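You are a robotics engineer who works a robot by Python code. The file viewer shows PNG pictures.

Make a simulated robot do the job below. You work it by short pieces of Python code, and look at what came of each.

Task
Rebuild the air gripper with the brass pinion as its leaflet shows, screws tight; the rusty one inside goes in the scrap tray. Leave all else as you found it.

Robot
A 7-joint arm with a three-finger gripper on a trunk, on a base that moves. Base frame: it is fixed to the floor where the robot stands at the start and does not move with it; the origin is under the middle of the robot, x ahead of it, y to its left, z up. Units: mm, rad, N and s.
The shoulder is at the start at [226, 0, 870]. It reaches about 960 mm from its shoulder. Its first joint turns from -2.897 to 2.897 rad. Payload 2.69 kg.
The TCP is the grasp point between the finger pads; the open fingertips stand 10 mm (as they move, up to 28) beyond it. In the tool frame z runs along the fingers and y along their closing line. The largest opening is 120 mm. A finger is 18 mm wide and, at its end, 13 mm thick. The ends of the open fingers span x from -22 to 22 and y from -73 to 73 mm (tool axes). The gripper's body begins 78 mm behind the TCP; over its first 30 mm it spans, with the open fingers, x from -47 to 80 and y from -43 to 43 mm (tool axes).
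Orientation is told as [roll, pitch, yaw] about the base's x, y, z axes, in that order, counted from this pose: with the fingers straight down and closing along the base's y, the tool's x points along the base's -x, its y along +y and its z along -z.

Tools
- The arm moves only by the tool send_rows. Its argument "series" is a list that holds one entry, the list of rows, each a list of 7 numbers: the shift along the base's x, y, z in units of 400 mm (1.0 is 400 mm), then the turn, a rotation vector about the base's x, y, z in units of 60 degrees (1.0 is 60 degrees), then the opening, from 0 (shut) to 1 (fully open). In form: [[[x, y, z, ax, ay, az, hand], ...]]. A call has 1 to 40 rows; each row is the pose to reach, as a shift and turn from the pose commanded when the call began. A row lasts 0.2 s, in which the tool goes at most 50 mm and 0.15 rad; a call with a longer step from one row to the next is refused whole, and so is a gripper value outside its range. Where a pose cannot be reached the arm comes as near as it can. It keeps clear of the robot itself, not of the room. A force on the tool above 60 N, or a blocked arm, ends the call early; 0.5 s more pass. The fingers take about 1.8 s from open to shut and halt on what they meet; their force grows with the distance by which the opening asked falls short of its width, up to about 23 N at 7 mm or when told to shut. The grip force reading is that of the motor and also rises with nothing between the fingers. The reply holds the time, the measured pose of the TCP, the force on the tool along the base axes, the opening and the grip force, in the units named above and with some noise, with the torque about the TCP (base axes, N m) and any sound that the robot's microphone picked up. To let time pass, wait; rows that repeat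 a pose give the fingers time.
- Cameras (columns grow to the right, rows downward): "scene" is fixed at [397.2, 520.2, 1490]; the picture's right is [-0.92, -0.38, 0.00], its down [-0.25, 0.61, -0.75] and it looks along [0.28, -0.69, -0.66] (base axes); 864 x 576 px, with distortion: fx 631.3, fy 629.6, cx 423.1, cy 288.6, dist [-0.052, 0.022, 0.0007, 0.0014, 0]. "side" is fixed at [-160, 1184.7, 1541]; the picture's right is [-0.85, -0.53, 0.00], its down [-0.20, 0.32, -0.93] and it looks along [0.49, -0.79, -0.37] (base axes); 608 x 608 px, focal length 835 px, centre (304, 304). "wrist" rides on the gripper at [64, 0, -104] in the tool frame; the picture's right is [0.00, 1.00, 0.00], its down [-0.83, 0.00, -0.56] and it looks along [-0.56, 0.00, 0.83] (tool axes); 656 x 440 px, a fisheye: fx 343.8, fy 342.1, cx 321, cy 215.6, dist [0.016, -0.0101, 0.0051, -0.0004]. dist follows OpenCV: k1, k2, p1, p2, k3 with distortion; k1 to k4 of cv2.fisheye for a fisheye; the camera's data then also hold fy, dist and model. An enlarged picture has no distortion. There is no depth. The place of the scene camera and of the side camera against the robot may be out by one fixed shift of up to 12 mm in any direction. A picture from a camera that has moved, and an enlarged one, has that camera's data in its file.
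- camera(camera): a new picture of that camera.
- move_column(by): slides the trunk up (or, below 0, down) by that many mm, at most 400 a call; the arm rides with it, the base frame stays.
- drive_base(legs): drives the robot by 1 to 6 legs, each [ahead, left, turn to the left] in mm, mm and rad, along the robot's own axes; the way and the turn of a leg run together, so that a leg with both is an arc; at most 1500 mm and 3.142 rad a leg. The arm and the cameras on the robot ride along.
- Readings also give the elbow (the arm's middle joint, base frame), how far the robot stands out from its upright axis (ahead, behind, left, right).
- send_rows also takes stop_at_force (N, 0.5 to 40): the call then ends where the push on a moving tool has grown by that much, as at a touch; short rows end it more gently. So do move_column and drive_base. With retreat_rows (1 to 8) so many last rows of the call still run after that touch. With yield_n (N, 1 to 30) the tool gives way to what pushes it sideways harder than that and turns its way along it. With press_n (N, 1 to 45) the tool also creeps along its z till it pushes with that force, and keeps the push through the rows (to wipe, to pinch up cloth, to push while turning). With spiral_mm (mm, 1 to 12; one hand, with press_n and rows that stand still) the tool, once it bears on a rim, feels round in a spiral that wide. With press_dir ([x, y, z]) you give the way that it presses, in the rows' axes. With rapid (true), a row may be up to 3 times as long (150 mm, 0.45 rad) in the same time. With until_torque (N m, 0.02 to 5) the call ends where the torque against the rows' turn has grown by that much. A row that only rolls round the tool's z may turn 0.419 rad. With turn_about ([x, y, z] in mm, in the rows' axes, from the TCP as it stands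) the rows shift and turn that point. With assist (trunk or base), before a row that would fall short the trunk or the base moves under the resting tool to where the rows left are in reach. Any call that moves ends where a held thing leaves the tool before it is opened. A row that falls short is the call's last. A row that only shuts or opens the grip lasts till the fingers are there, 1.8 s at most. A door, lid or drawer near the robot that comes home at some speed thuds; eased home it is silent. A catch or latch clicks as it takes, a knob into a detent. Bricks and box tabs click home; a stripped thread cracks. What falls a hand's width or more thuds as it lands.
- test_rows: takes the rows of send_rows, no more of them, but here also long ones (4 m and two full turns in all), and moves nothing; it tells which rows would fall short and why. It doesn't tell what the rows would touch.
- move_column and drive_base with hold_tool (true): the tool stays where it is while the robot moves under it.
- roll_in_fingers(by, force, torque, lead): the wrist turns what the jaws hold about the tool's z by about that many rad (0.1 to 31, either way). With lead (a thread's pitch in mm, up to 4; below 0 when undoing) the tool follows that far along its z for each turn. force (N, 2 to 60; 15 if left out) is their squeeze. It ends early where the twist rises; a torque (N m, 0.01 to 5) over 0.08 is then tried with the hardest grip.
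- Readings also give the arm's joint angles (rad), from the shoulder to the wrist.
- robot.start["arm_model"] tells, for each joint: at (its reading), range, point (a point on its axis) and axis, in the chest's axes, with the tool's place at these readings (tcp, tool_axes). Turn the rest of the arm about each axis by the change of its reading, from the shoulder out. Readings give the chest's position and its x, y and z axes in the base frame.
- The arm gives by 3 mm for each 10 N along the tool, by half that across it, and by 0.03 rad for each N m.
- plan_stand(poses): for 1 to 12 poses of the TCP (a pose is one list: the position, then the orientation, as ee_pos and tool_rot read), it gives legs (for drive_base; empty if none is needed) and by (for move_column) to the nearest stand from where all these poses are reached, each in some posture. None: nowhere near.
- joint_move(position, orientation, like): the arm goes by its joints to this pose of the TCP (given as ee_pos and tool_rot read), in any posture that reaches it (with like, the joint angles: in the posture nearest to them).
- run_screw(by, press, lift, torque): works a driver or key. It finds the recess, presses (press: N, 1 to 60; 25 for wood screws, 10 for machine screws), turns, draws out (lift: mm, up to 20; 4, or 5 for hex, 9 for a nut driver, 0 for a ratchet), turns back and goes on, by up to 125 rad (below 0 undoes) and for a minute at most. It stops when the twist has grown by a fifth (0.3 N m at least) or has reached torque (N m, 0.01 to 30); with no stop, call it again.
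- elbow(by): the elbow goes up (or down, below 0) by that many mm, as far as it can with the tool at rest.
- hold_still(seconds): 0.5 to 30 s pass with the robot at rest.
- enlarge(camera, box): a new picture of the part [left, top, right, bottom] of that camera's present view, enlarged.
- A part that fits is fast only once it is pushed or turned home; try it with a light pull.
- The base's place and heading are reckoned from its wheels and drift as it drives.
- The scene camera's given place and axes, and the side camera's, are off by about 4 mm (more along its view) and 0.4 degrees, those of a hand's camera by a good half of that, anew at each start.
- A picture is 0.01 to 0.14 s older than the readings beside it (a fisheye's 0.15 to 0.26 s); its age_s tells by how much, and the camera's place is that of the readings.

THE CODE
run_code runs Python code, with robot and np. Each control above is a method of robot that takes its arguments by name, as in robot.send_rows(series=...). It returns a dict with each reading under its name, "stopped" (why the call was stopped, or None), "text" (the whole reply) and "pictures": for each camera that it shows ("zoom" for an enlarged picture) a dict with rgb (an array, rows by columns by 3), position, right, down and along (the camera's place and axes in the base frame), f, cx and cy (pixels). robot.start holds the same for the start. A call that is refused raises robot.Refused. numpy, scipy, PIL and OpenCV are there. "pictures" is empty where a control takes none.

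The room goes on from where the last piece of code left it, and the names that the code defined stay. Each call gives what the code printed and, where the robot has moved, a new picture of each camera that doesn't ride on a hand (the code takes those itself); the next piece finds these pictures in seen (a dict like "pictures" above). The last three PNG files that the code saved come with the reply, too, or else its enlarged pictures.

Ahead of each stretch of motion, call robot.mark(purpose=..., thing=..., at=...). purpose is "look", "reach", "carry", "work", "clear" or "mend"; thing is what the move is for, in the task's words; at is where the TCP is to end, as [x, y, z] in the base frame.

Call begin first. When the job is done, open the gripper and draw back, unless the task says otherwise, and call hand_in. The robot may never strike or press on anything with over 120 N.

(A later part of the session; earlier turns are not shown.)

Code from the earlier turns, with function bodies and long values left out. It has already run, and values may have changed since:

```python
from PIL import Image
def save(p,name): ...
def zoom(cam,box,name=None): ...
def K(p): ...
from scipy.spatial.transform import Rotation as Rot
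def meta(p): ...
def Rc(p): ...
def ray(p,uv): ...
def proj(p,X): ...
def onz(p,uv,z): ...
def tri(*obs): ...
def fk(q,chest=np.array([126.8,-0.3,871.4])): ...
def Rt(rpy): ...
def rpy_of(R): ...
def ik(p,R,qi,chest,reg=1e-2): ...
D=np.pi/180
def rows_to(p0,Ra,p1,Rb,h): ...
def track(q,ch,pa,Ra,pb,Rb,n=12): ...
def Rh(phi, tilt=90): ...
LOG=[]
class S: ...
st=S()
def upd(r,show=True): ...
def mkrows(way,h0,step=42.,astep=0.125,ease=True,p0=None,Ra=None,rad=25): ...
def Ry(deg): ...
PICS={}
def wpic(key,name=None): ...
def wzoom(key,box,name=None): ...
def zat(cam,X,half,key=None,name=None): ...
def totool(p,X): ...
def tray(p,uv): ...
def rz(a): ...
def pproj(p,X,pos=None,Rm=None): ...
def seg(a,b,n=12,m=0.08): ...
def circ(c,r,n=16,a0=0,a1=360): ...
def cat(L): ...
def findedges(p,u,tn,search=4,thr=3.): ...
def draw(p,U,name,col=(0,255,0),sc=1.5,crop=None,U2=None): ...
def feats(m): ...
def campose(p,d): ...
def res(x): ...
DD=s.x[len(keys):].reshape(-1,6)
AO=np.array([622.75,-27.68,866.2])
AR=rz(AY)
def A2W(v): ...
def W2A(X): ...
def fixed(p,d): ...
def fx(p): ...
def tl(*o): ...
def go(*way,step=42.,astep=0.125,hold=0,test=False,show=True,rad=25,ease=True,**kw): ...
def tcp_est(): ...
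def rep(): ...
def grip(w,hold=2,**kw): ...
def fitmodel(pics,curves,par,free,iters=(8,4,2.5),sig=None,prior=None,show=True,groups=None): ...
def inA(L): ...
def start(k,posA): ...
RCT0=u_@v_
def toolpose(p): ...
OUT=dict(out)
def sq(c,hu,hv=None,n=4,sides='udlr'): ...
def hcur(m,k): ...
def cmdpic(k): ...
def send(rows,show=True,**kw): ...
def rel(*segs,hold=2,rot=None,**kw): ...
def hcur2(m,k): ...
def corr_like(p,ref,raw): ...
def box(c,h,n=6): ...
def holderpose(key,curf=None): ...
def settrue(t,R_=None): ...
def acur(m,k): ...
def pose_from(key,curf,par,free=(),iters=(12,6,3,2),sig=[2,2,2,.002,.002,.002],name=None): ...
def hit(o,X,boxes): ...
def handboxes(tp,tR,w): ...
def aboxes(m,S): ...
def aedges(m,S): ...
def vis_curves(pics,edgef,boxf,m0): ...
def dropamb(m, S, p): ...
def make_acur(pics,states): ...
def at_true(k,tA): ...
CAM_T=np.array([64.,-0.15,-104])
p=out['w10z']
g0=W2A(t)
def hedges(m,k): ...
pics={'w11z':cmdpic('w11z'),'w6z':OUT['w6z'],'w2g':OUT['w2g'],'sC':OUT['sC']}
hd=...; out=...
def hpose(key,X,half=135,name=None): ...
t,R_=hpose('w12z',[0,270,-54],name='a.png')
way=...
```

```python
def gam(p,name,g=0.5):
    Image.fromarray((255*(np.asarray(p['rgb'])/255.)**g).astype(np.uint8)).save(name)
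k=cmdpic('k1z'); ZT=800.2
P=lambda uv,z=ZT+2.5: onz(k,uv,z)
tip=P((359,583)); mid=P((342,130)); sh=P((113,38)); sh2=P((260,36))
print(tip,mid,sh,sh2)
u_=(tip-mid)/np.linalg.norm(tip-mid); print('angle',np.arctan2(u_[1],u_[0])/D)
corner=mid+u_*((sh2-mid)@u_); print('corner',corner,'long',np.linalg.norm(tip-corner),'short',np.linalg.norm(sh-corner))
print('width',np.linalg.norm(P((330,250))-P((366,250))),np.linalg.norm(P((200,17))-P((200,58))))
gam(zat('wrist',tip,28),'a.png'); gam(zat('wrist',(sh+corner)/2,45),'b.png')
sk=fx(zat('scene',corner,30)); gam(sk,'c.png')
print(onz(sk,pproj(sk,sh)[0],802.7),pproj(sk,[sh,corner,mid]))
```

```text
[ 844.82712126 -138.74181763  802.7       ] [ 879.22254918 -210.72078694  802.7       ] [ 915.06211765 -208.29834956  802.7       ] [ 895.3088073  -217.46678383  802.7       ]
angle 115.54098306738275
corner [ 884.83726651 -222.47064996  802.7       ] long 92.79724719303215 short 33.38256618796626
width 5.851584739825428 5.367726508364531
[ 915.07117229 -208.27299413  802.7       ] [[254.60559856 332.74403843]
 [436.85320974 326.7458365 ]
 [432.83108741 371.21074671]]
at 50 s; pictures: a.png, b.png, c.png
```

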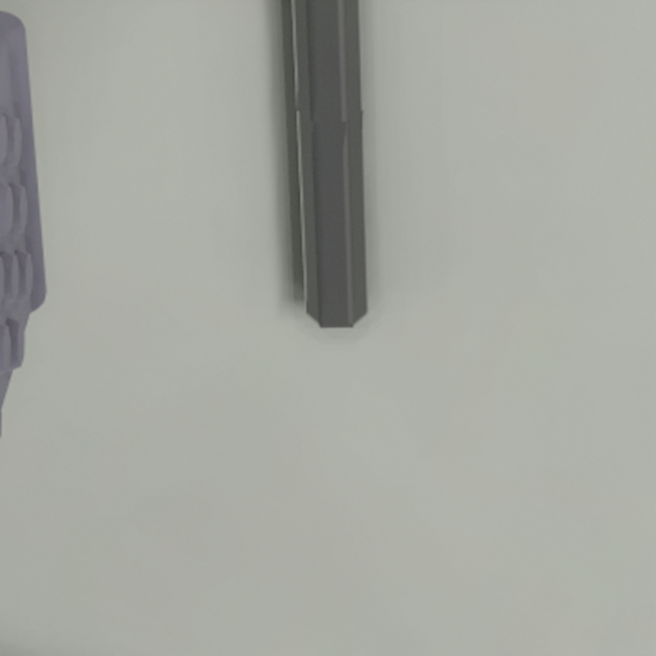

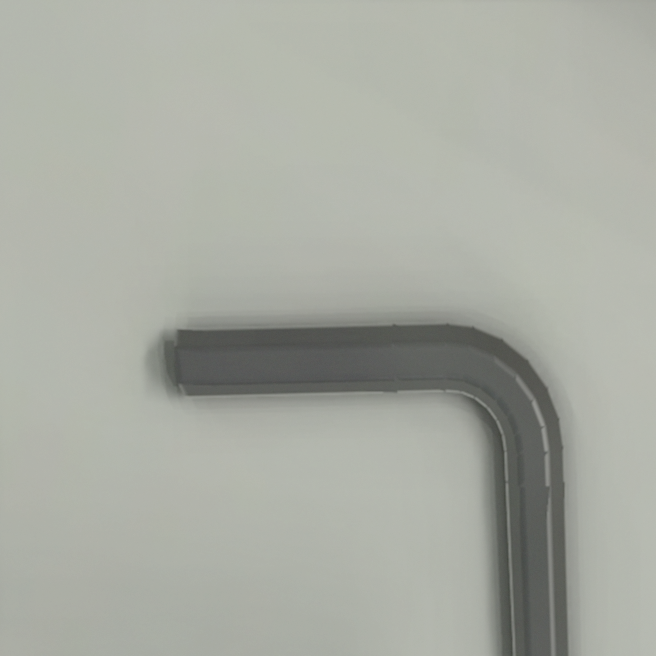

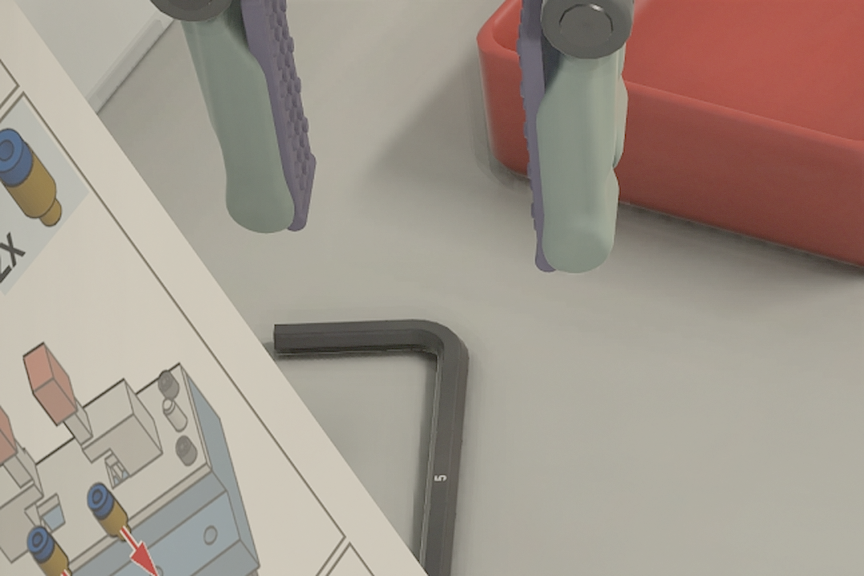

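```python
print(tri((k,(113,38)),(sk,(275,337))), tri((k,(350,341)),(sk,(440,478))))
KEY0=dict(corner=corner.copy(),u=u_.copy())
g=corner+24*u_+np.array([-1,-0.5,0]); KY=115.5
HOLE=A2W([-64,280,-54]); print(g,HOLE)
Rk=Rh(-45); ph=HOLE-Rk@np.array([-69,0,25.])
go(([g[0],g[1],900],Ry(KY),0),([740,-150,960],Ry(125)),([600,60,1000],Rh(-45,45)),(ph+[0,0,40],Rk),(ph-[0,0,10],Rk),test=True)
go(([g[0],g[1],850],Ry(KY),18),([g[0],g[1],836],None,16),step=20,hold=1)
gam(zat('wrist',[g[0],g[1],803],70,'k2z'),'a.png',0.7); gam(fx(zat('scene',[g[0],g[1],810],30,'k2s')),'b.png',0.7)
```

```text
(array([ 913.5, -209. ,  801.9]), [1.9, 1.9]) (array([ 863.9, -182.4,  804.1]), [1.6, 1.6])
[ 873.4895082  -201.31599924  802.7       ] [541.29494391 247.74889071 812.2       ]
39 would fall short: row 27, 28, 29, 30, 31, 32, 33, 34, 35, 36, 37, 38, 39 (row 27: joint 7 at its end (1 is at the shoulder); short by 11.0 mm and 0.122 rad; another posture of the arm reaches the last pose; with assist the robot looks for a place from which the rows are in reach)
t 51.1 cmdA [ 239.3 -189.   -30.2] eeA [ 238.7 -189.2  -29.8] camA [ 237.7 -188.7  -30. ] rpy [ -0.23  -0.17 115.22] cmd [  0.    0.  115.5] 
  FA [ 0.1 -0.5 -1. ] MA [ 0.02 -0.02 -0.01] w 16.8 g 0.0 stop None | []
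at 51 s; pictures: scene, side, a.png, b.png
```

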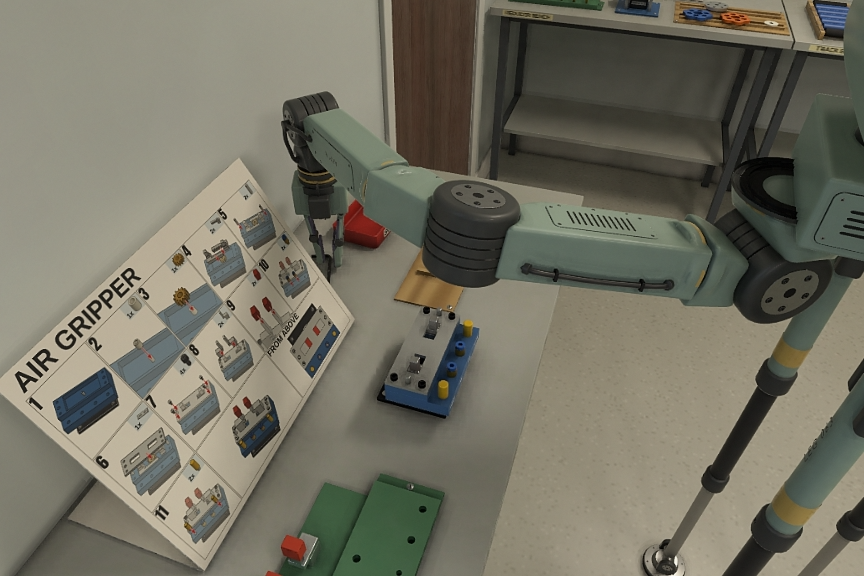

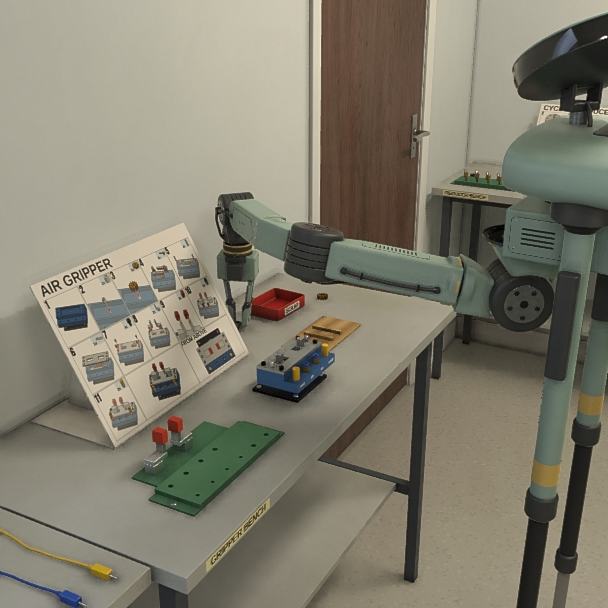

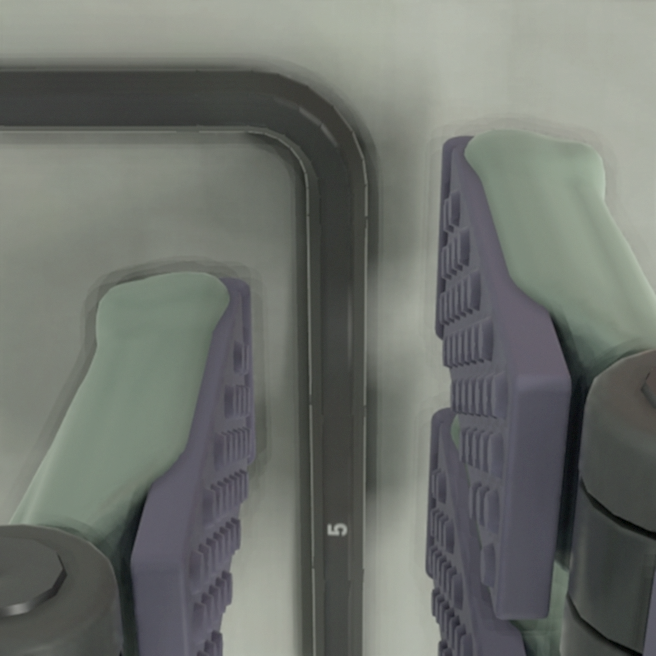

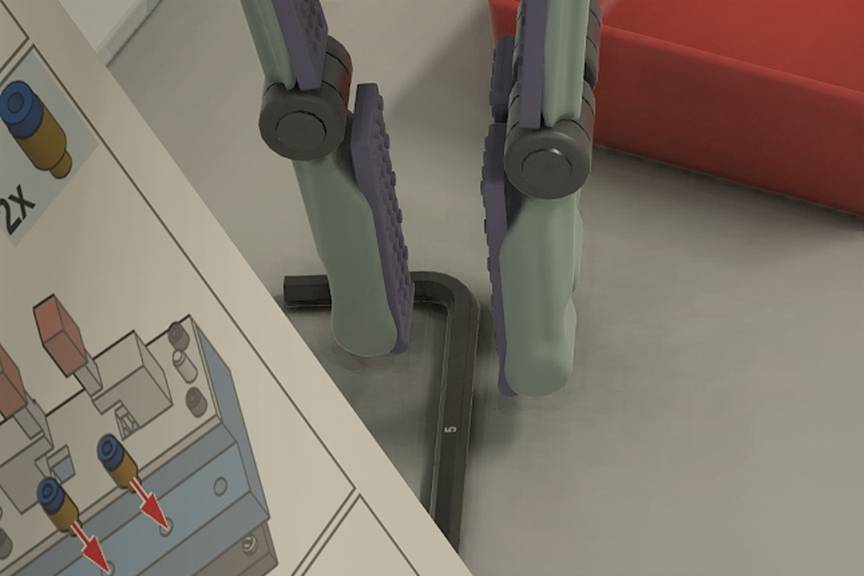

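```python
def Rh(phi,tilt=90): return Rt([0,-tilt*D,phi*D])@rz(np.pi)
print(Rh(-45).round(2),rpy_of(Rh(-45,0))/D)
for phi in (-60,-45,-30):
    Rk=Rh(phi); ph=HOLE-Rk@np.array([-69,0,25.])
    way=[([g[0],g[1],900],Ry(KY),0),([740,-150,960],Ry(125)),([600,60,1000],Rh(phi,45)),(ph+[0,0,40],Rk),(ph-[0,0,10],Rk)]
    go(*way,test=True)
    q=st.q.copy(); pa,Ra=st.cp,st.cR
    for w_ in way:
        q,e=track(q,st.ch,pa,Ra,w_[0],w_[1]); pa,Ra=w_[0],w_[1]
        print('  ',round(e,3),q.round(2),'elbow',fk(q,st.ch)[2][3].round(),'wrist',fk(q,st.ch)[2][5].round())
```

```text
[[ 0.   -0.71  0.71]
 [-0.   -0.71 -0.71]
 [ 1.    0.   -0.  ]] [  0.   0. 135.]
22 every row is in reach
   0.0 [-0.54  1.84  1.64  1.16  1.3   1.61  0.51] elbow [ 561.  -21. 1111.] wrist [ 873. -201. 1135.]
   0.0 [-0.96  1.98  1.46  1.71  1.15  1.62  0.18] elbow [ 462.   79. 1165.] wrist [ 740. -150. 1195.]
   0.0 [-1.77  1.43  1.07  1.86  0.93  1.59  0.81] elbow [203. 187. 987.] wrist [ 517.  204. 1166.]
   0.0 [-1.71  1.13  0.98  0.95  0.63  2.    1.39] elbow [227. 164. 884.] wrist [411. 473. 921.]
   0.0 [-1.72  1.12  1.1   0.88  0.62  2.01  1.53] elbow [228. 162. 878.] wrist [411. 473. 871.]
22 every row is in reach
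   0.0 [-0.54  1.84  1.64  1.16  1.3   1.61  0.51] elbow [ 561.  -21. 1111.] wrist [ 873. -201. 1135.]
   0.0 [-0.96  1.98  1.46  1.71  1.15  1.62  0.18] elbow [ 462.   79. 1165.] wrist [ 740. -150. 1195.]
   0.0 [-1.87  1.44  1.07  2.01  1.03  1.43  0.57] elbow [168. 181. 988.] wrist [ 482.  178. 1166.]
   0.0 [-1.91  0.99  0.97  1.27  0.72  1.71  1.27] elbow [169. 134. 839.] wrist [357. 432. 921.]
   0.0 [-1.91  0.94  1.    1.22  0.76  1.75  1.36] elbow [174. 124. 822.] wrist [357. 432. 871.]
22 every row is in reach
   0.0 [-0.54  1.84  1.64  1.16  1.3   1.61  0.51] elbow [ 561.  -21. 1111.] wrist [ 873. -201. 1135.]
   0.0 [-0.96  1.98  1.46  1.71  1.15  1.62  0.18] elbow [ 462.   79. 1165.] wrist [ 740. -150. 1195.]
   0.0 [-1.96  1.47  1.08  2.15  1.15  1.29  0.3 ] elbow [137. 174. 999.] wrist [ 456.  143. 1166.]
   0.0 [-2.09  0.87  1.    1.56  0.85  1.45  1.16] elbow [129.  93. 800.] wrist [316. 378. 921.]
   0.0 [-2.1   0.8   1.04  1.51  0.88  1.49  1.25] elbow [134.  78. 782.] wrist [316. 378. 871.]
at 51 s; pictures: scene, side
```

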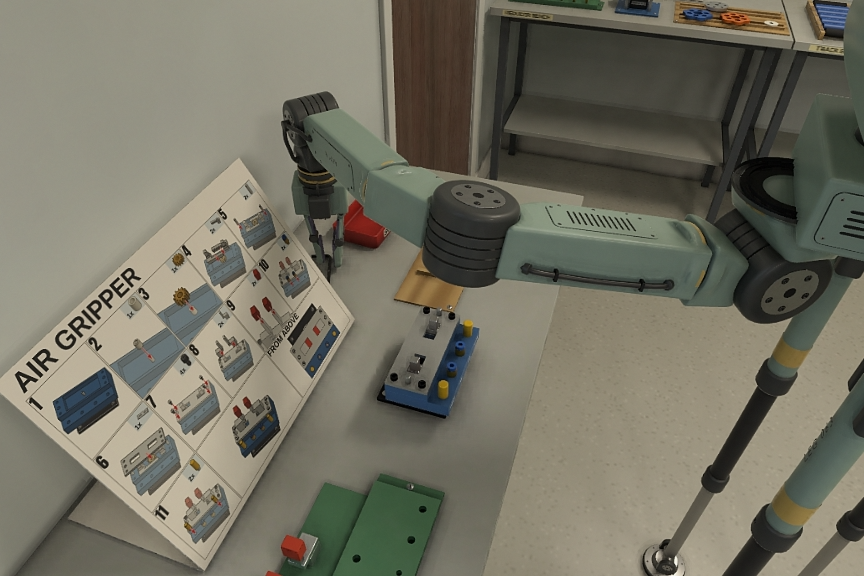

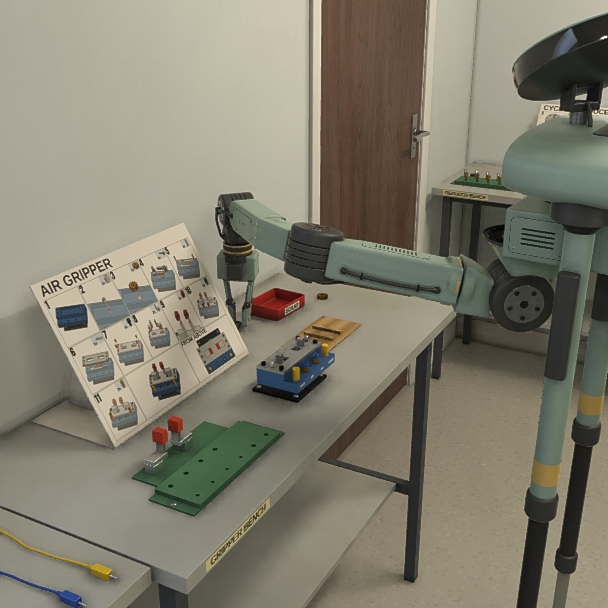

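```python
rel(([0.5,0.2,-5],2.5,14),([0.5,0.2,-11],0.8),stop_at_force=2,hold=0)
print(st.p,st.pc)
KEYG=(st.cp.copy(),st.cR.copy())
grip(0)
gam(zat('wrist',[g[0],g[1],803],100,'k3z'),'a.png',0.7); gam(fx(zat('scene',[g[0],g[1],810],24,'k3s')),'b.png',0.7)
```

```text
t 53.9 cmdA [ 240.2 -190.1  -38.7] eeA [ 239.9 -190.4  -37.9] camA [ 240.5 -189.9  -39.4] rpy [-1.1000e-01 -6.0000e-02  1.1545e+02] cmd [-1.1000e-01 -6.0000e-02  1.1545e+02] 
  FA [0.5 0.6 0.7] MA [0.02 0.01 0.01] w 14.8 g 0.2 stop stopped in row 11: the force on the tool changed by as much as was asked; the commanded pose now lies on the row's line, as far along as the tool got | ["stopped in row 11: the force on the tool changed by as much as was asked; the commanded pose now lies on the row's line, as far along as the tool got"]
[ 874.1 -202.6  828.3] [ 874.70439816 -202.09219425  826.76395999]
t 55.0 cmdA [ 240.2 -190.1  -38.7] eeA [ 240.  -189.7  -35.4] camA [ 239.4 -190.2  -36.2] rpy [-2.3000e-01 -6.0000e-02  1.1545e+02] cmd [-1.1000e-01 -6.0000e-02  1.1545e+02] 
  FA [-0.4  0.1  3.2] MA [ 0.03  0.05 -0.01] w 0.0 g 17.3 stop None | []
at 55 s; pictures: scene, side, a.png, b.png
```

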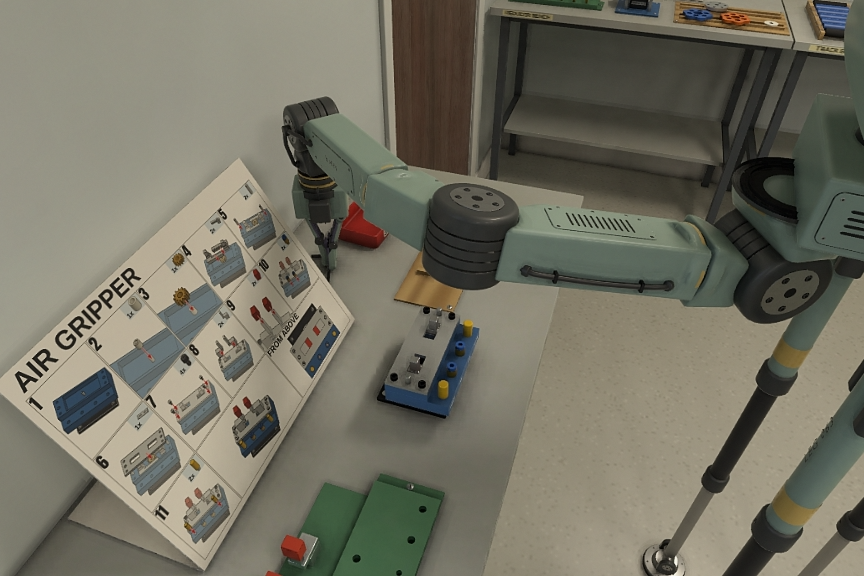

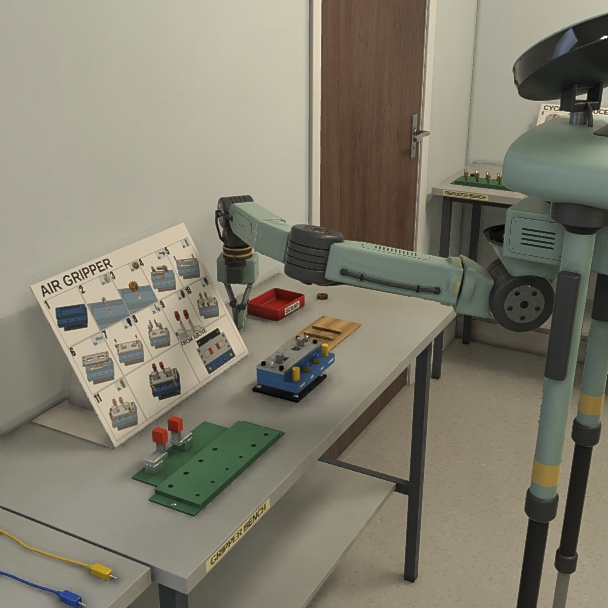

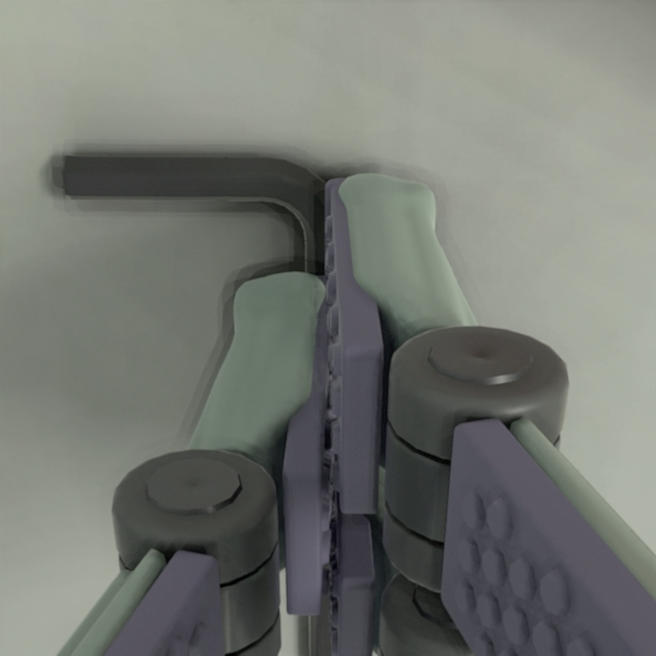

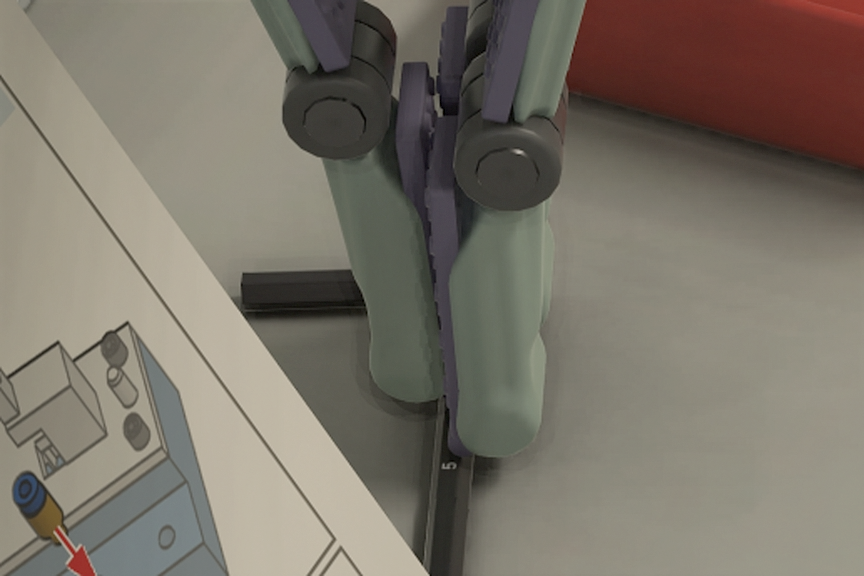

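```python
def onplane(p,uv,P0,n):
    o,d=ray(p,uv); return o+d*((np.array(P0)-o)@n)/(d@n)
s2_=fx(PICS['k2s']); s3_=fx(PICS['k3s']); Rk_=Ry(115.4); T0=np.array([874.,-202,800.2])
for p,pts in((s2_,[((546,163),-24),((301,131),-11)]),(s3_,[((507,176),-24),((334,120),-11)])):
    for uv,x in pts: print(uv,(Rk_.T@(onplane(p,uv,T0+Rk_[:,0]*x,Rk_[:,0])-T0)).round(2))
print('pad corners',[(Rk_.T@(onplane(p,uv,T0+Rk_[:,0]*x,Rk_[:,0])-T0)).round(2) for p,uv,x in((s2_,(505,395),-22),(s2_,(400,353),-9),(s3_,(457,455),-22))])
for kk,uvs in (('k2z',[(248,281),(445,137)]),('k3z',[(327,178)])):
    p=PICS[kk]
    for uv in uvs:
        c=np.array([(uv[0]-p['cx'])/p['f'],(uv[1]-p['cy'])/p['f'],1]); d=RCT0@c; x=9 if uv[0]<300 else 22
        print(kk,uv,(CAM_T+d*(x-64)/d[0]).round(2))
for kk,uv,x in (('w3z',(437,280),22),('w4z',(381,280),22),('w2z',(421,358),22)):
    p=PICS[kk]; c=np.array([(uv[0]-p['cx'])/p['f'],(uv[1]-p['cy'])/p['f'],1]); d=RCT0@c; print(kk,p['w'],(CAM_T+d*(x-64)/d[0]).round(2))
gam(zat('wrist',st.p+[0,0,-25],40),'a.png',0.7)
print(LOG[-2]['text']);print(LOG[-1]['text'])
```

```text
(546, 163) [-24.    25.1  -64.21]
(301, 131) [-11.   -17.88 -63.15]
(507, 176) [-24.    15.22 -56.97]
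(334, 120) [-11.    -9.33 -57.84]
pad corners [array([-22.  ,  12.89, -11.42]), array([ -9.  ,  -6.53, -11.36]), array([-22.  ,   3.  ,  -5.76])]
k2z (248, 281) [ 9.   -8.63 29.01]
k2z (445, 137) [22.    9.21 30.73]
k3z (327, 178) [22.   -0.49 28.97]
w3z 36.2 [22.   19.5  30.92]
w4z 20.0 [22.   11.02 30.77]
w2z 43.9 [22.   23.23 29.45]
time_s: 53.9
ee_pos: [874.1, -202.6, 828.3]
tool_rot: [-0.002, -0.001, 2.015]
force: [0.5, 0.6, 0.7]
moment: [0.02, 0.01, 0.01]
gripper_width: 14.8
grip_force: 0.2
joint angles: [-0.562, 1.747, 1.702, 1.227, 1.365, 1.508, 0.478]
elbow: [564.9, -14.7, 1079.3]
joints allow a turn about the tool's z of: [2.443, -3.665]
trunk travel left (down, up): [-597.0, 17.0]
robot x, y, heading: [19.9, -171.8, -0.004]
stands out: [904.0, 306.0, 306.0, 306.0]
chest position: [144.7, -170.8, 1019.3]
chest axes: [[1.0, -0.003, 0.0001], [0.003, 1.0, 0.0], [-0.0001, 0.0, 1.0]]
stopped in row 11: the force on the tool changed by as much as was asked; the commanded pose now lies on the row's line, as far along as the tool got
time_s: 55.0
ee_pos: [874.2, -201.9, 830.8]
tool_rot: [-0.004, -0.001, 2.015]
force: [-1.8, -1.1, 5.6]
mean force: [-0.36, 0.11, 3.17]
moment: [0.03, 0.05, -0.01]
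gripper_width: 0.0
grip_force: 17.3
joint angles: [-0.562, 1.751, 1.7, 1.225, 1.363, 1.511, 0.478]
elbow: [566.3, -14.8, 1081.1]
joints allow a turn about the tool's z of: [2.443, -3.665]
trunk travel left (down, up): [-597.0, 17.0]
robot x, y, heading: [19.9, -171.8, -0.004]
stands out: [904.0, 306.0, 306.0, 306.0]
chest position: [144.4, -170.8, 1019.4]
chest axes: [[1.0, -0.003, 0.0005], [0.003, 1.0, 0.0], [-0.0005, 0.0, 1.0]]
at 55 s; pictures: a.png
```

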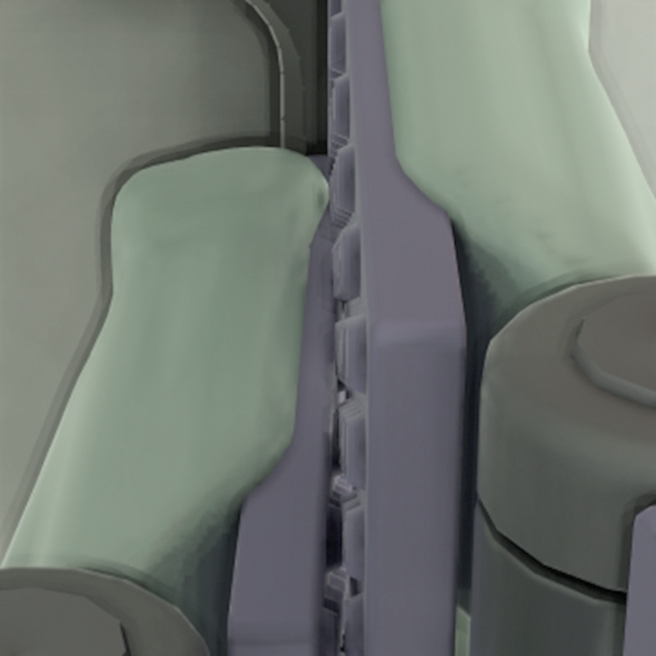

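```python
robot.mark(purpose='mend',thing='hex key',at=[874,-202,825])
rel(([0,0,3.5],2,6),([0,0,3.5],2,12),hold=2)
rel(([0,0,-9],0.8),stop_at_force=5,hold=0)
gam(fx(zat('scene',[g[0],g[1],810],24,'k4s')),'b.png',0.7);gam(zat('wrist',[g[0],g[1],803],70,'k4z'),'a.png',0.7)
```

```text
t 56.3 cmdA [ 240.2 -190.1  -35.2] eeA [ 239.8 -189.4  -33.8] camA [ 239.9 -187.7  -35.3] rpy [ 6.0000e-02 -6.0000e-02  1.1539e+02] cmd [-1.1000e-01 -6.0000e-02  1.1545e+02] 
  FA [ 0.6 -0.   2.8] MA [ 0.03 -0.06  0.  ] w 12.7 g 0.1 stop None | []
t 58.0 cmdA [ 240.1 -188.7  -34.6] eeA [ 240.  -189.6  -33.8] camA [ 240.2 -187.9  -35.3] rpy [ 6.0000e-02 -6.0000e-02  1.1539e+02] cmd [ 6.0000e-02 -6.0000e-02  1.1539e+02] 
  FA [-0.4  1.3  3.1] MA [-0.01 -0.03  0.03] w 12.1 g 0.1 stop stopped in row 6: the force on the tool changed by as much as was asked; the commanded pose now lies on the row's line, as far along as the tool got | ["stopped in row 6: the force on the tool changed by as much as was asked; the commanded pose now lies on the row's line, as far along as the tool got"]
at 58 s; pictures: scene, side, b.png, a.png
```

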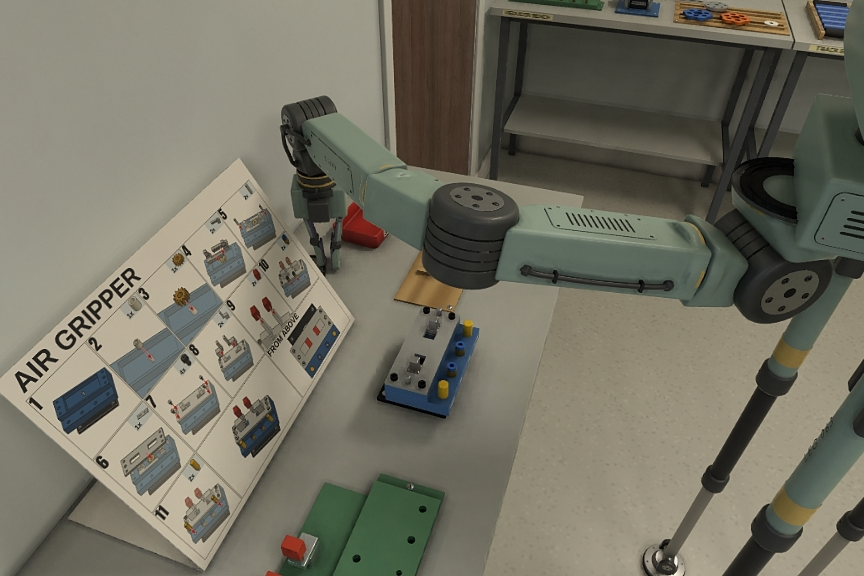

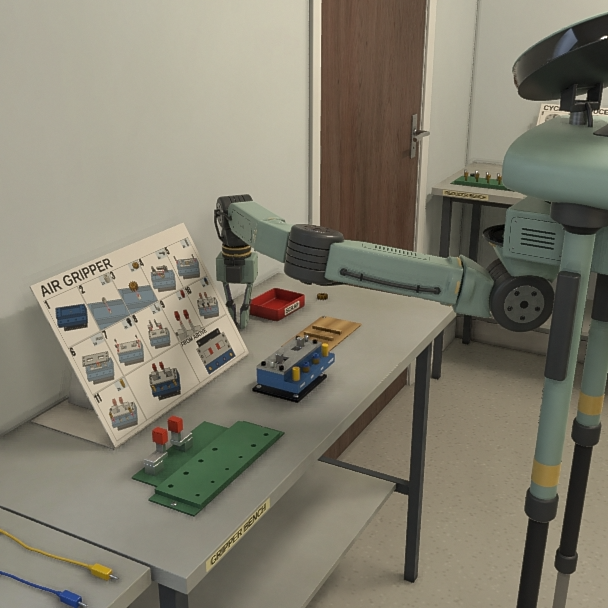

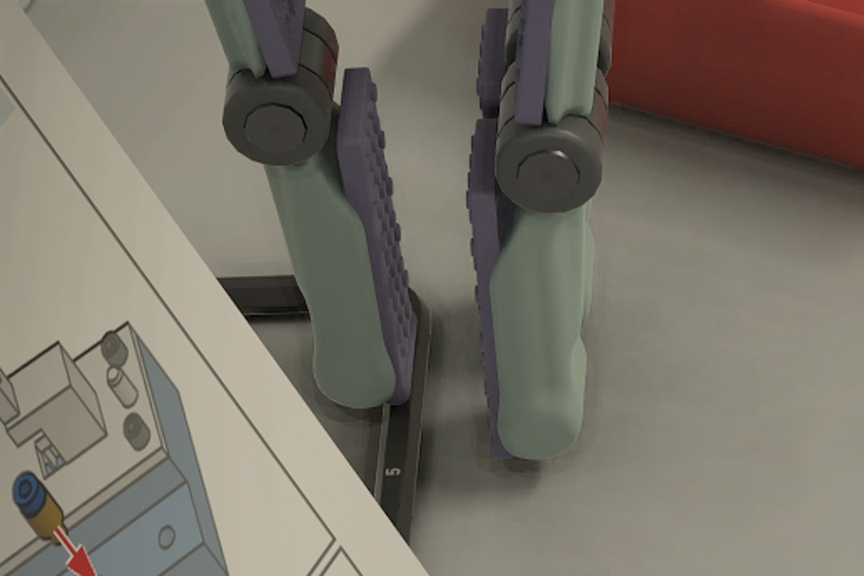

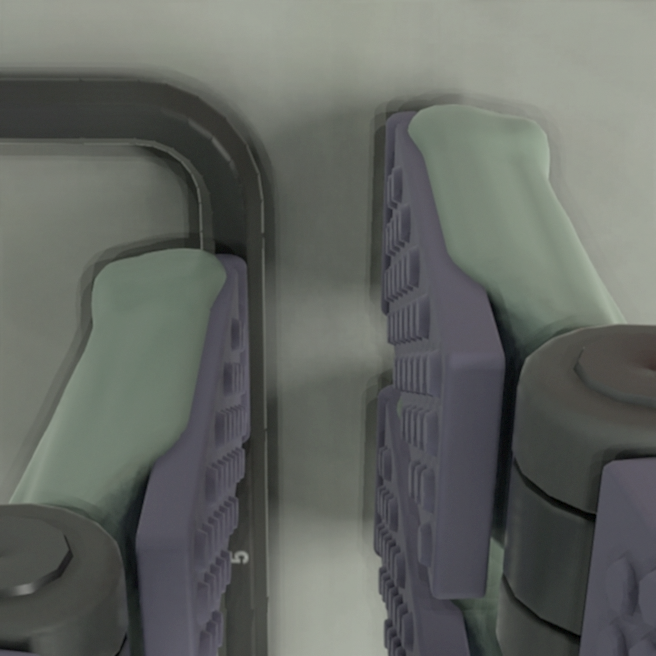

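```python
def tooluv(p,uv,**kw):
    c=np.array([(uv[0]-p['cx'])/p['f'],(uv[1]-p['cy'])/p['f'],1]); d=RCT0@c
    (ax,val),=kw.items(); i='xyz'.index(ax); return CAM_T+d*(val-CAM_T[i])/d[i]
p=PICS['k4z']; print(tooluv(p,(238,557),z=27).round(1),tooluv(p,(232,220),z=27).round(1),tooluv(p,(265,400),z=29.5).round(1),tooluv(p,(100,110),z=29.5).round(1))
yk=tooluv(p,(238,557),z=27)[1]; dA_=AR.T@st.R@np.array([0,yk,0]); dA_[2]=0
rel(([0,0,4],2,12),(dA_+[0,0,4],4,15),(dA_+[0,0,0],2),hold=0)
rel(([0,0,-8],0.8),stop_at_force=5,hold=0)
gam(fx(zat('scene',[g[0],g[1],810],24,'k4s')),'b.png',0.7);gam(zat('wrist',[g[0],g[1],803],70,'k5z'),'a.png',0.7)
```

```text
[-23.1  -7.5  27. ] [13.3 -7.2 27. ] [-6.2 -4.6 29.5] [ 22.4 -18.7  29.5]
t 59.8 cmdA [ 247.1 -185.9  -34.6] eeA [ 245.2 -186.   -34.8] camA [ 246.6 -186.4  -37.1] rpy [  0.23  -0.17 115.28] cmd [ 6.0000e-02 -6.0000e-02  1.1539e+02] 
  FA [ 0.7 -0.1  0.2] MA [ 0.02 -0.04 -0.02] w 15.5 g 0.0 stop None | []
t 62.2 cmdA [ 247.1 -186.6  -39.2] eeA [ 246.9 -186.4  -39. ] camA [ 247.2 -186.8  -39.4] rpy [  0.23  -0.17 115.28] cmd [  0.23  -0.17 115.28] 
  FA [-0.3 -0.3 -0.5] MA [-0.02 -0.01 -0.02] w 15.5 g 0.0 stop stopped in row 9: the force on the tool changed by as much as was asked; the commanded pose now lies on the row's line, as far along as the tool got | ["stopped in row 9: the force on the tool changed by as much as was asked; the commanded pose now lies on the row's line, as far along as the tool got"]
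at 62 s; pictures: scene, side, b.png, a.png
```

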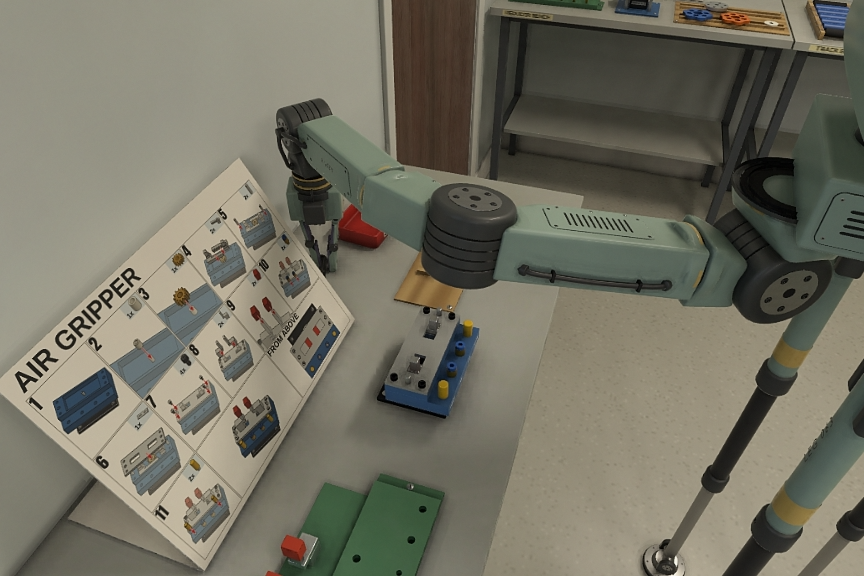

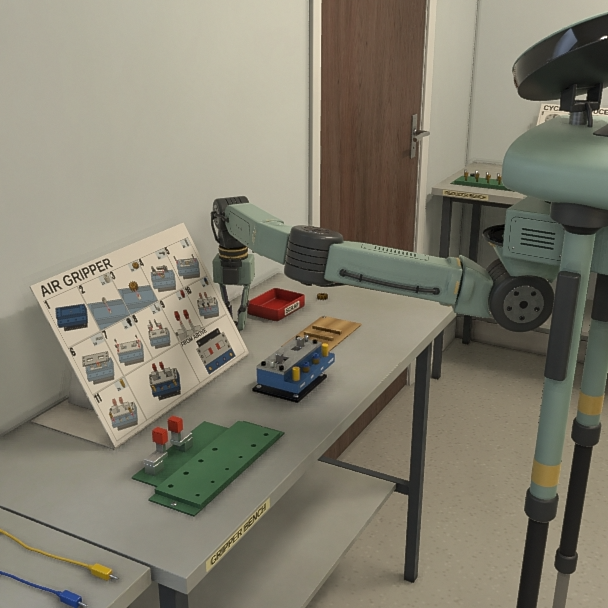

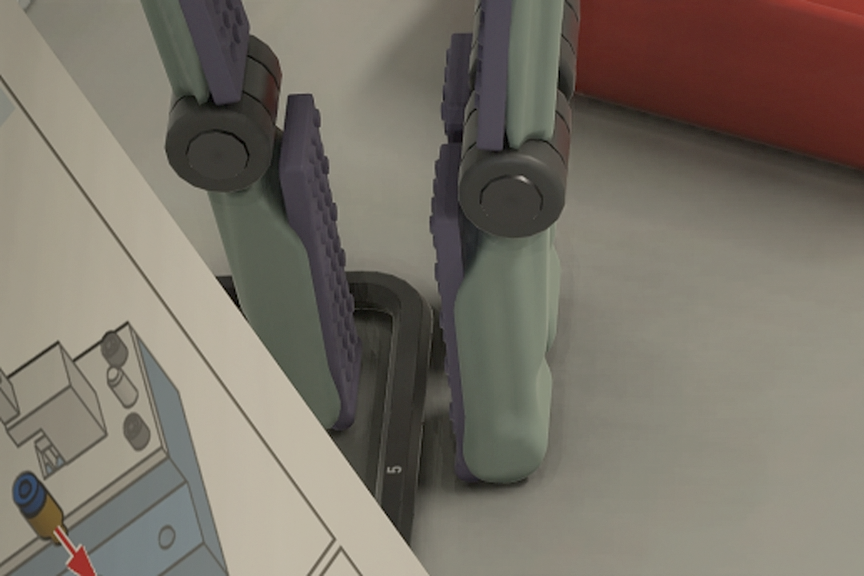

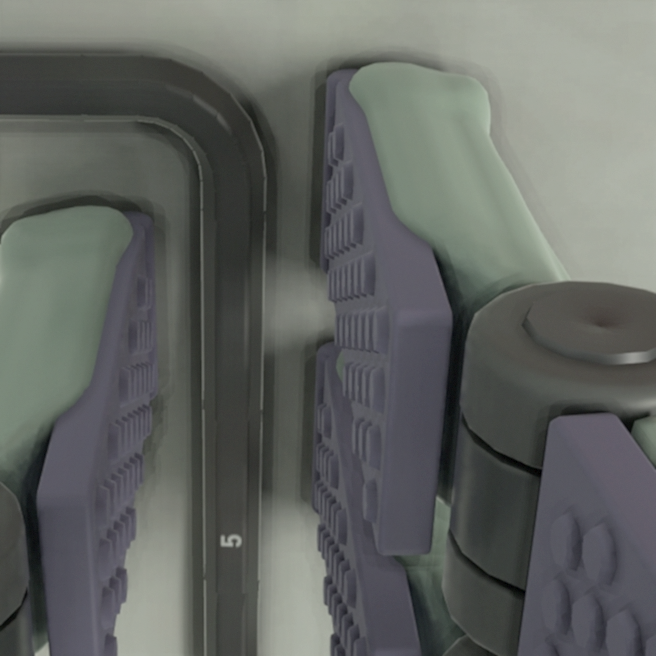

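```python
robot.mark(purpose='reach',thing='hex key',at=list(st.cp))
rel(([0,0,-2.8],1.4),hold=2)
grip(0)
gam(fx(zat('scene',[g[0]+5,g[1],810],24,'k6s')),'b.png',0.7);gam(zat('wrist',st.cp+[0,0,-22],70,'k6z'),'a.png',0.7)
```

```text
t 63.0 cmdA [ 247.1 -186.6  -42. ] eeA [ 246.8 -186.4  -39.1] camA [ 246.6 -187.2  -39.5] rpy [ 0.0000e+00 -6.0000e-02  1.1539e+02] cmd [  0.23  -0.17 115.28] 
  FA [-0.7  0.4  5.8] MA [0.01 0.03 0.01] w 15.5 g 0.0 stop None | []
t 64.4 cmdA [ 247.1 -186.6  -42. ] eeA [ 246.1 -186.4  -39.4] camA [ 247.1 -186.8  -40.2] rpy [ 0.0000e+00 -6.0000e-02  1.1539e+02] cmd [  0.23  -0.17 115.28] 
  FA [-0.5 -0.1  4.8] MA [-0.02  0.04  0.06] w 6.4 g 22.7 stop None | []
at 64 s; pictures: scene, side, b.png, a.png
```

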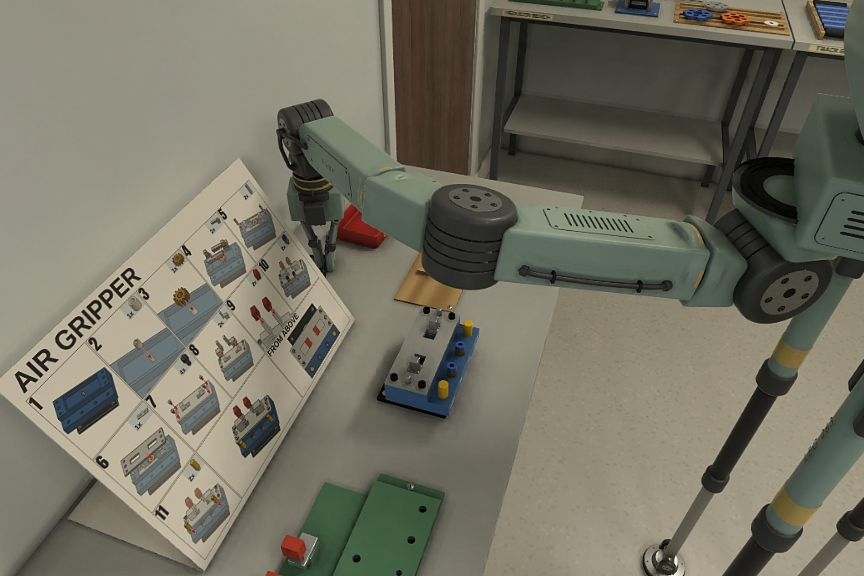

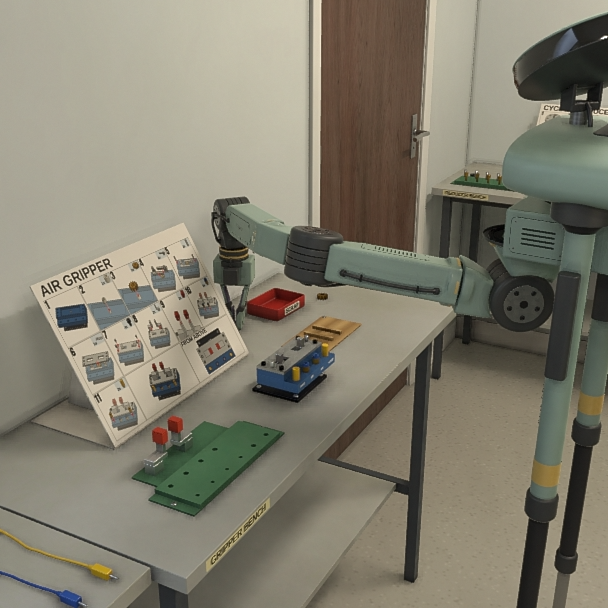

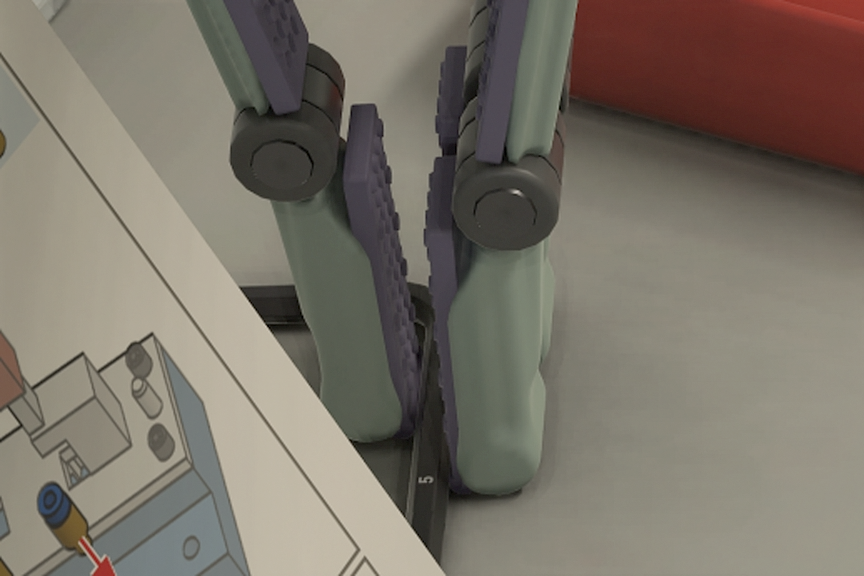

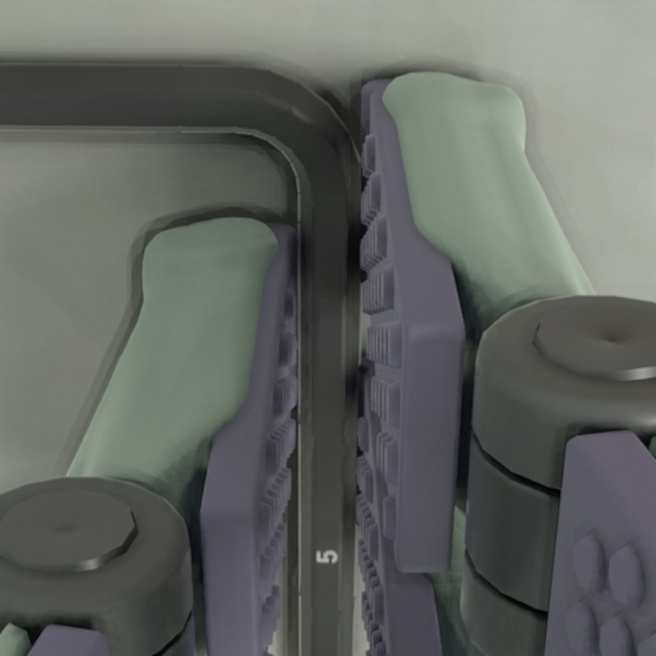

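```python
KEYG=(st.cp+[0,0,2.3],st.cR.copy()); zat('wrist',st.cp+[0,0,-22],125,'k6w')
robot.mark(purpose='carry',thing='hex key to a holder hole, to regrip it',at=list(HOLE-Rh(-45)@np.array([-60,0,25.])))
go((st.cp+[0,0,12],None),(st.cp+[-25,0,70],None),step=15,hold=1)
gam(fx(zat('scene',st.cp+[0,10,-22],45,'k7s')),'b.png',0.7);gam(zat('wrist',st.cp+[0,0,-22],125,'k7w'),'a.png',0.7)
```

```text
t 66.3 cmdA [ 222.1 -185.    28. ] eeA [ 221.9 -184.9   29.6] camA [ 222.7 -185.4   27.5] rpy [ 0.0000e+00 -6.0000e-02  1.1539e+02] cmd [  0.23  -0.17 115.28] 
  FA [0.1 0.7 0.2] MA [-0.02 -0.03  0.  ] w 6.4 g 22.2 stop None | []
at 66 s; pictures: scene, side, b.png, a.png
```

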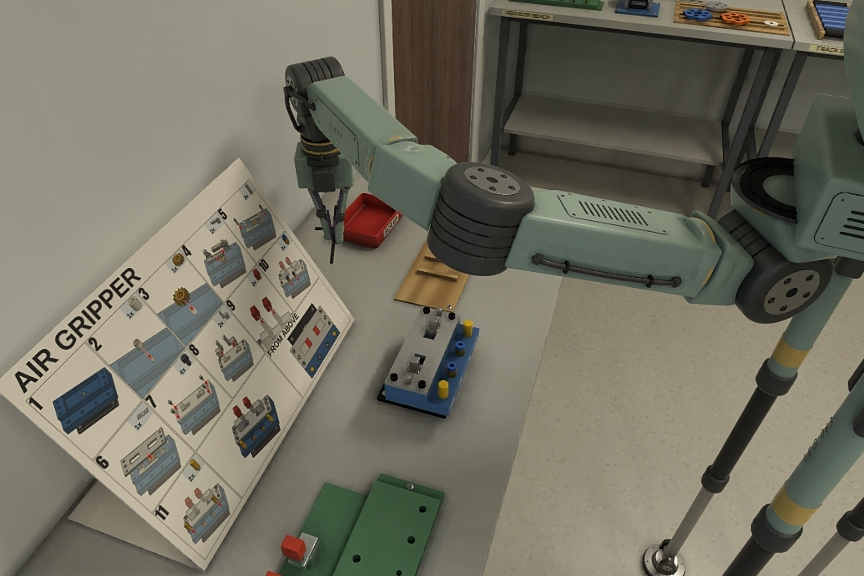

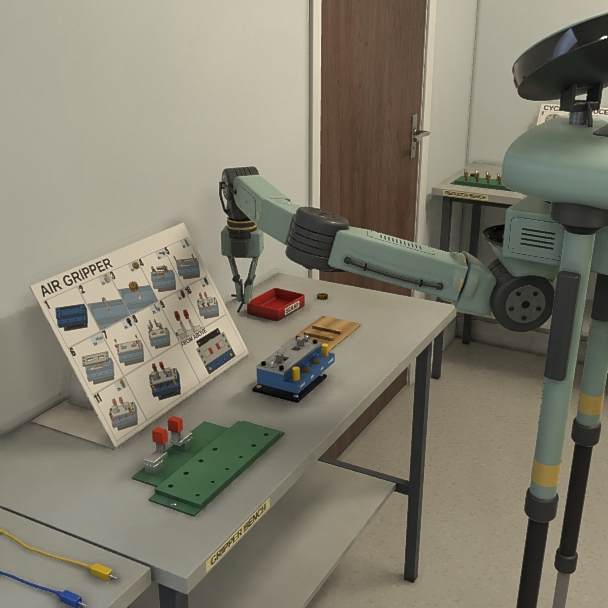

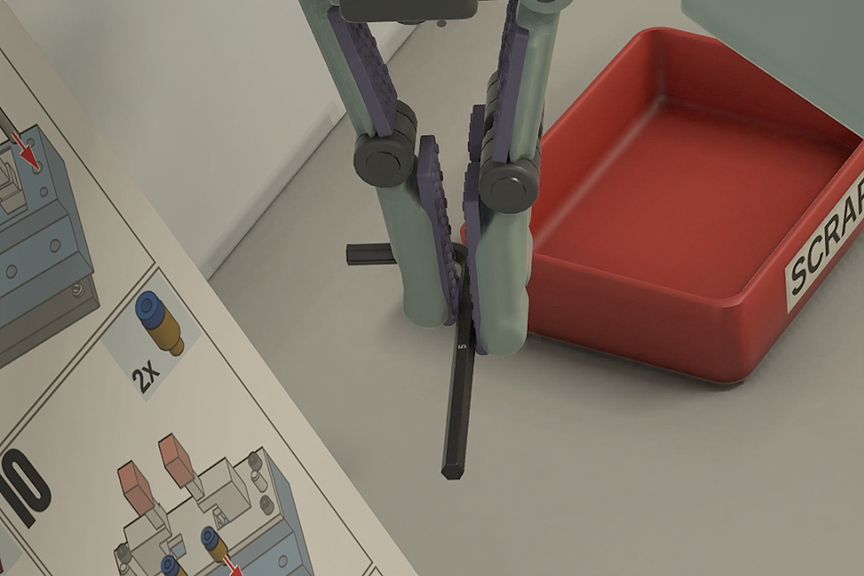

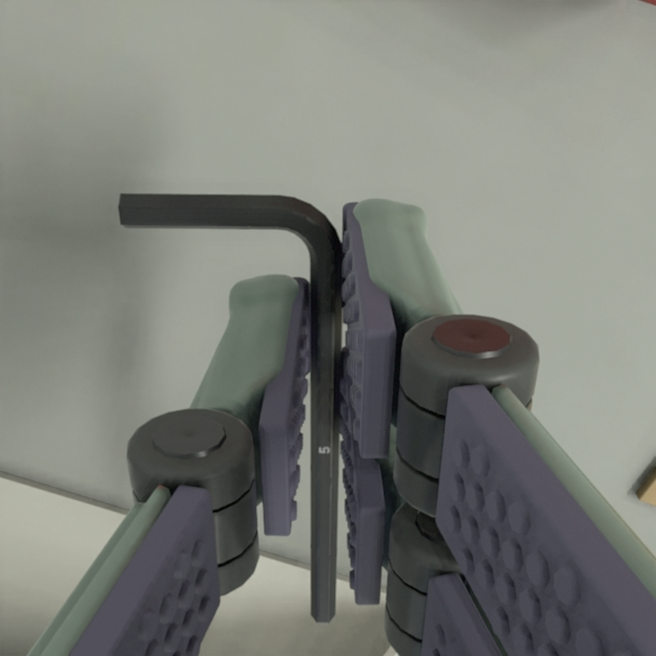

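```python
p=PICS['k7w']; print('tip',tooluv(p,(322,621),z=21.6).round(1),'short end',tooluv(p,(121,210),z=24.1).round(1),'short mid',tooluv(p,(260,210),z=24.1).round(1),'long',tooluv(p,(327,300),z=24.1).round(1))
p=PICS['k6w']; gam(p,'c.png',0.7)
KT=np.array([-70.5,0,24.1])
Rk=Rh(-45); ph=HOLE-Rk@KT
way=[([740,-150,960],Ry(125)),([600,60,1000],Rh(-45,45)),(ph+[0,0,45],Rk),(ph+[0,0,12],Rk)]
go(*way,step=36,astep=0.11,hold=2)
wpic('h1','a.png'); gam(zat('wrist',HOLE+[0,0,15],90,'h1z'),'b.png',0.7); gam(zat('side',HOLE+[0,0,40],50,'h1d'),'c.png',0.7)
print(st.r['elbow'],st.q)
```

```text
tip [-70.2  -0.1  21.6] short end [ 22.3 -33.1  24.1] short mid [ 22.4 -10.5  24.1] long [ 6.7  0.5 24.1]
code18:15: UserWarning: Gimbal lock detected. Setting third angle to zero since it is not possible to uniquely determine all angles.
  if show: rep()
t 71.2 cmdA [-79.9 298.1  28.5] eeA [-80.  297.5  29.6] camA [-79.1 296.8  28.2] rpy [ 110.81   89.67 -114.19] cmd [-135.   90.    0.] 
  FA [-0.2 -0.2 -0.1] MA [0.03 0.04 0.  ] w 6.4 g 22.3 stop None | []
[176.7, 125.4, 825.5] [-1.901  0.951  0.958  1.25   0.761  1.74   1.299]
at 71 s; pictures: scene, side, a.png, b.png, c.png
```

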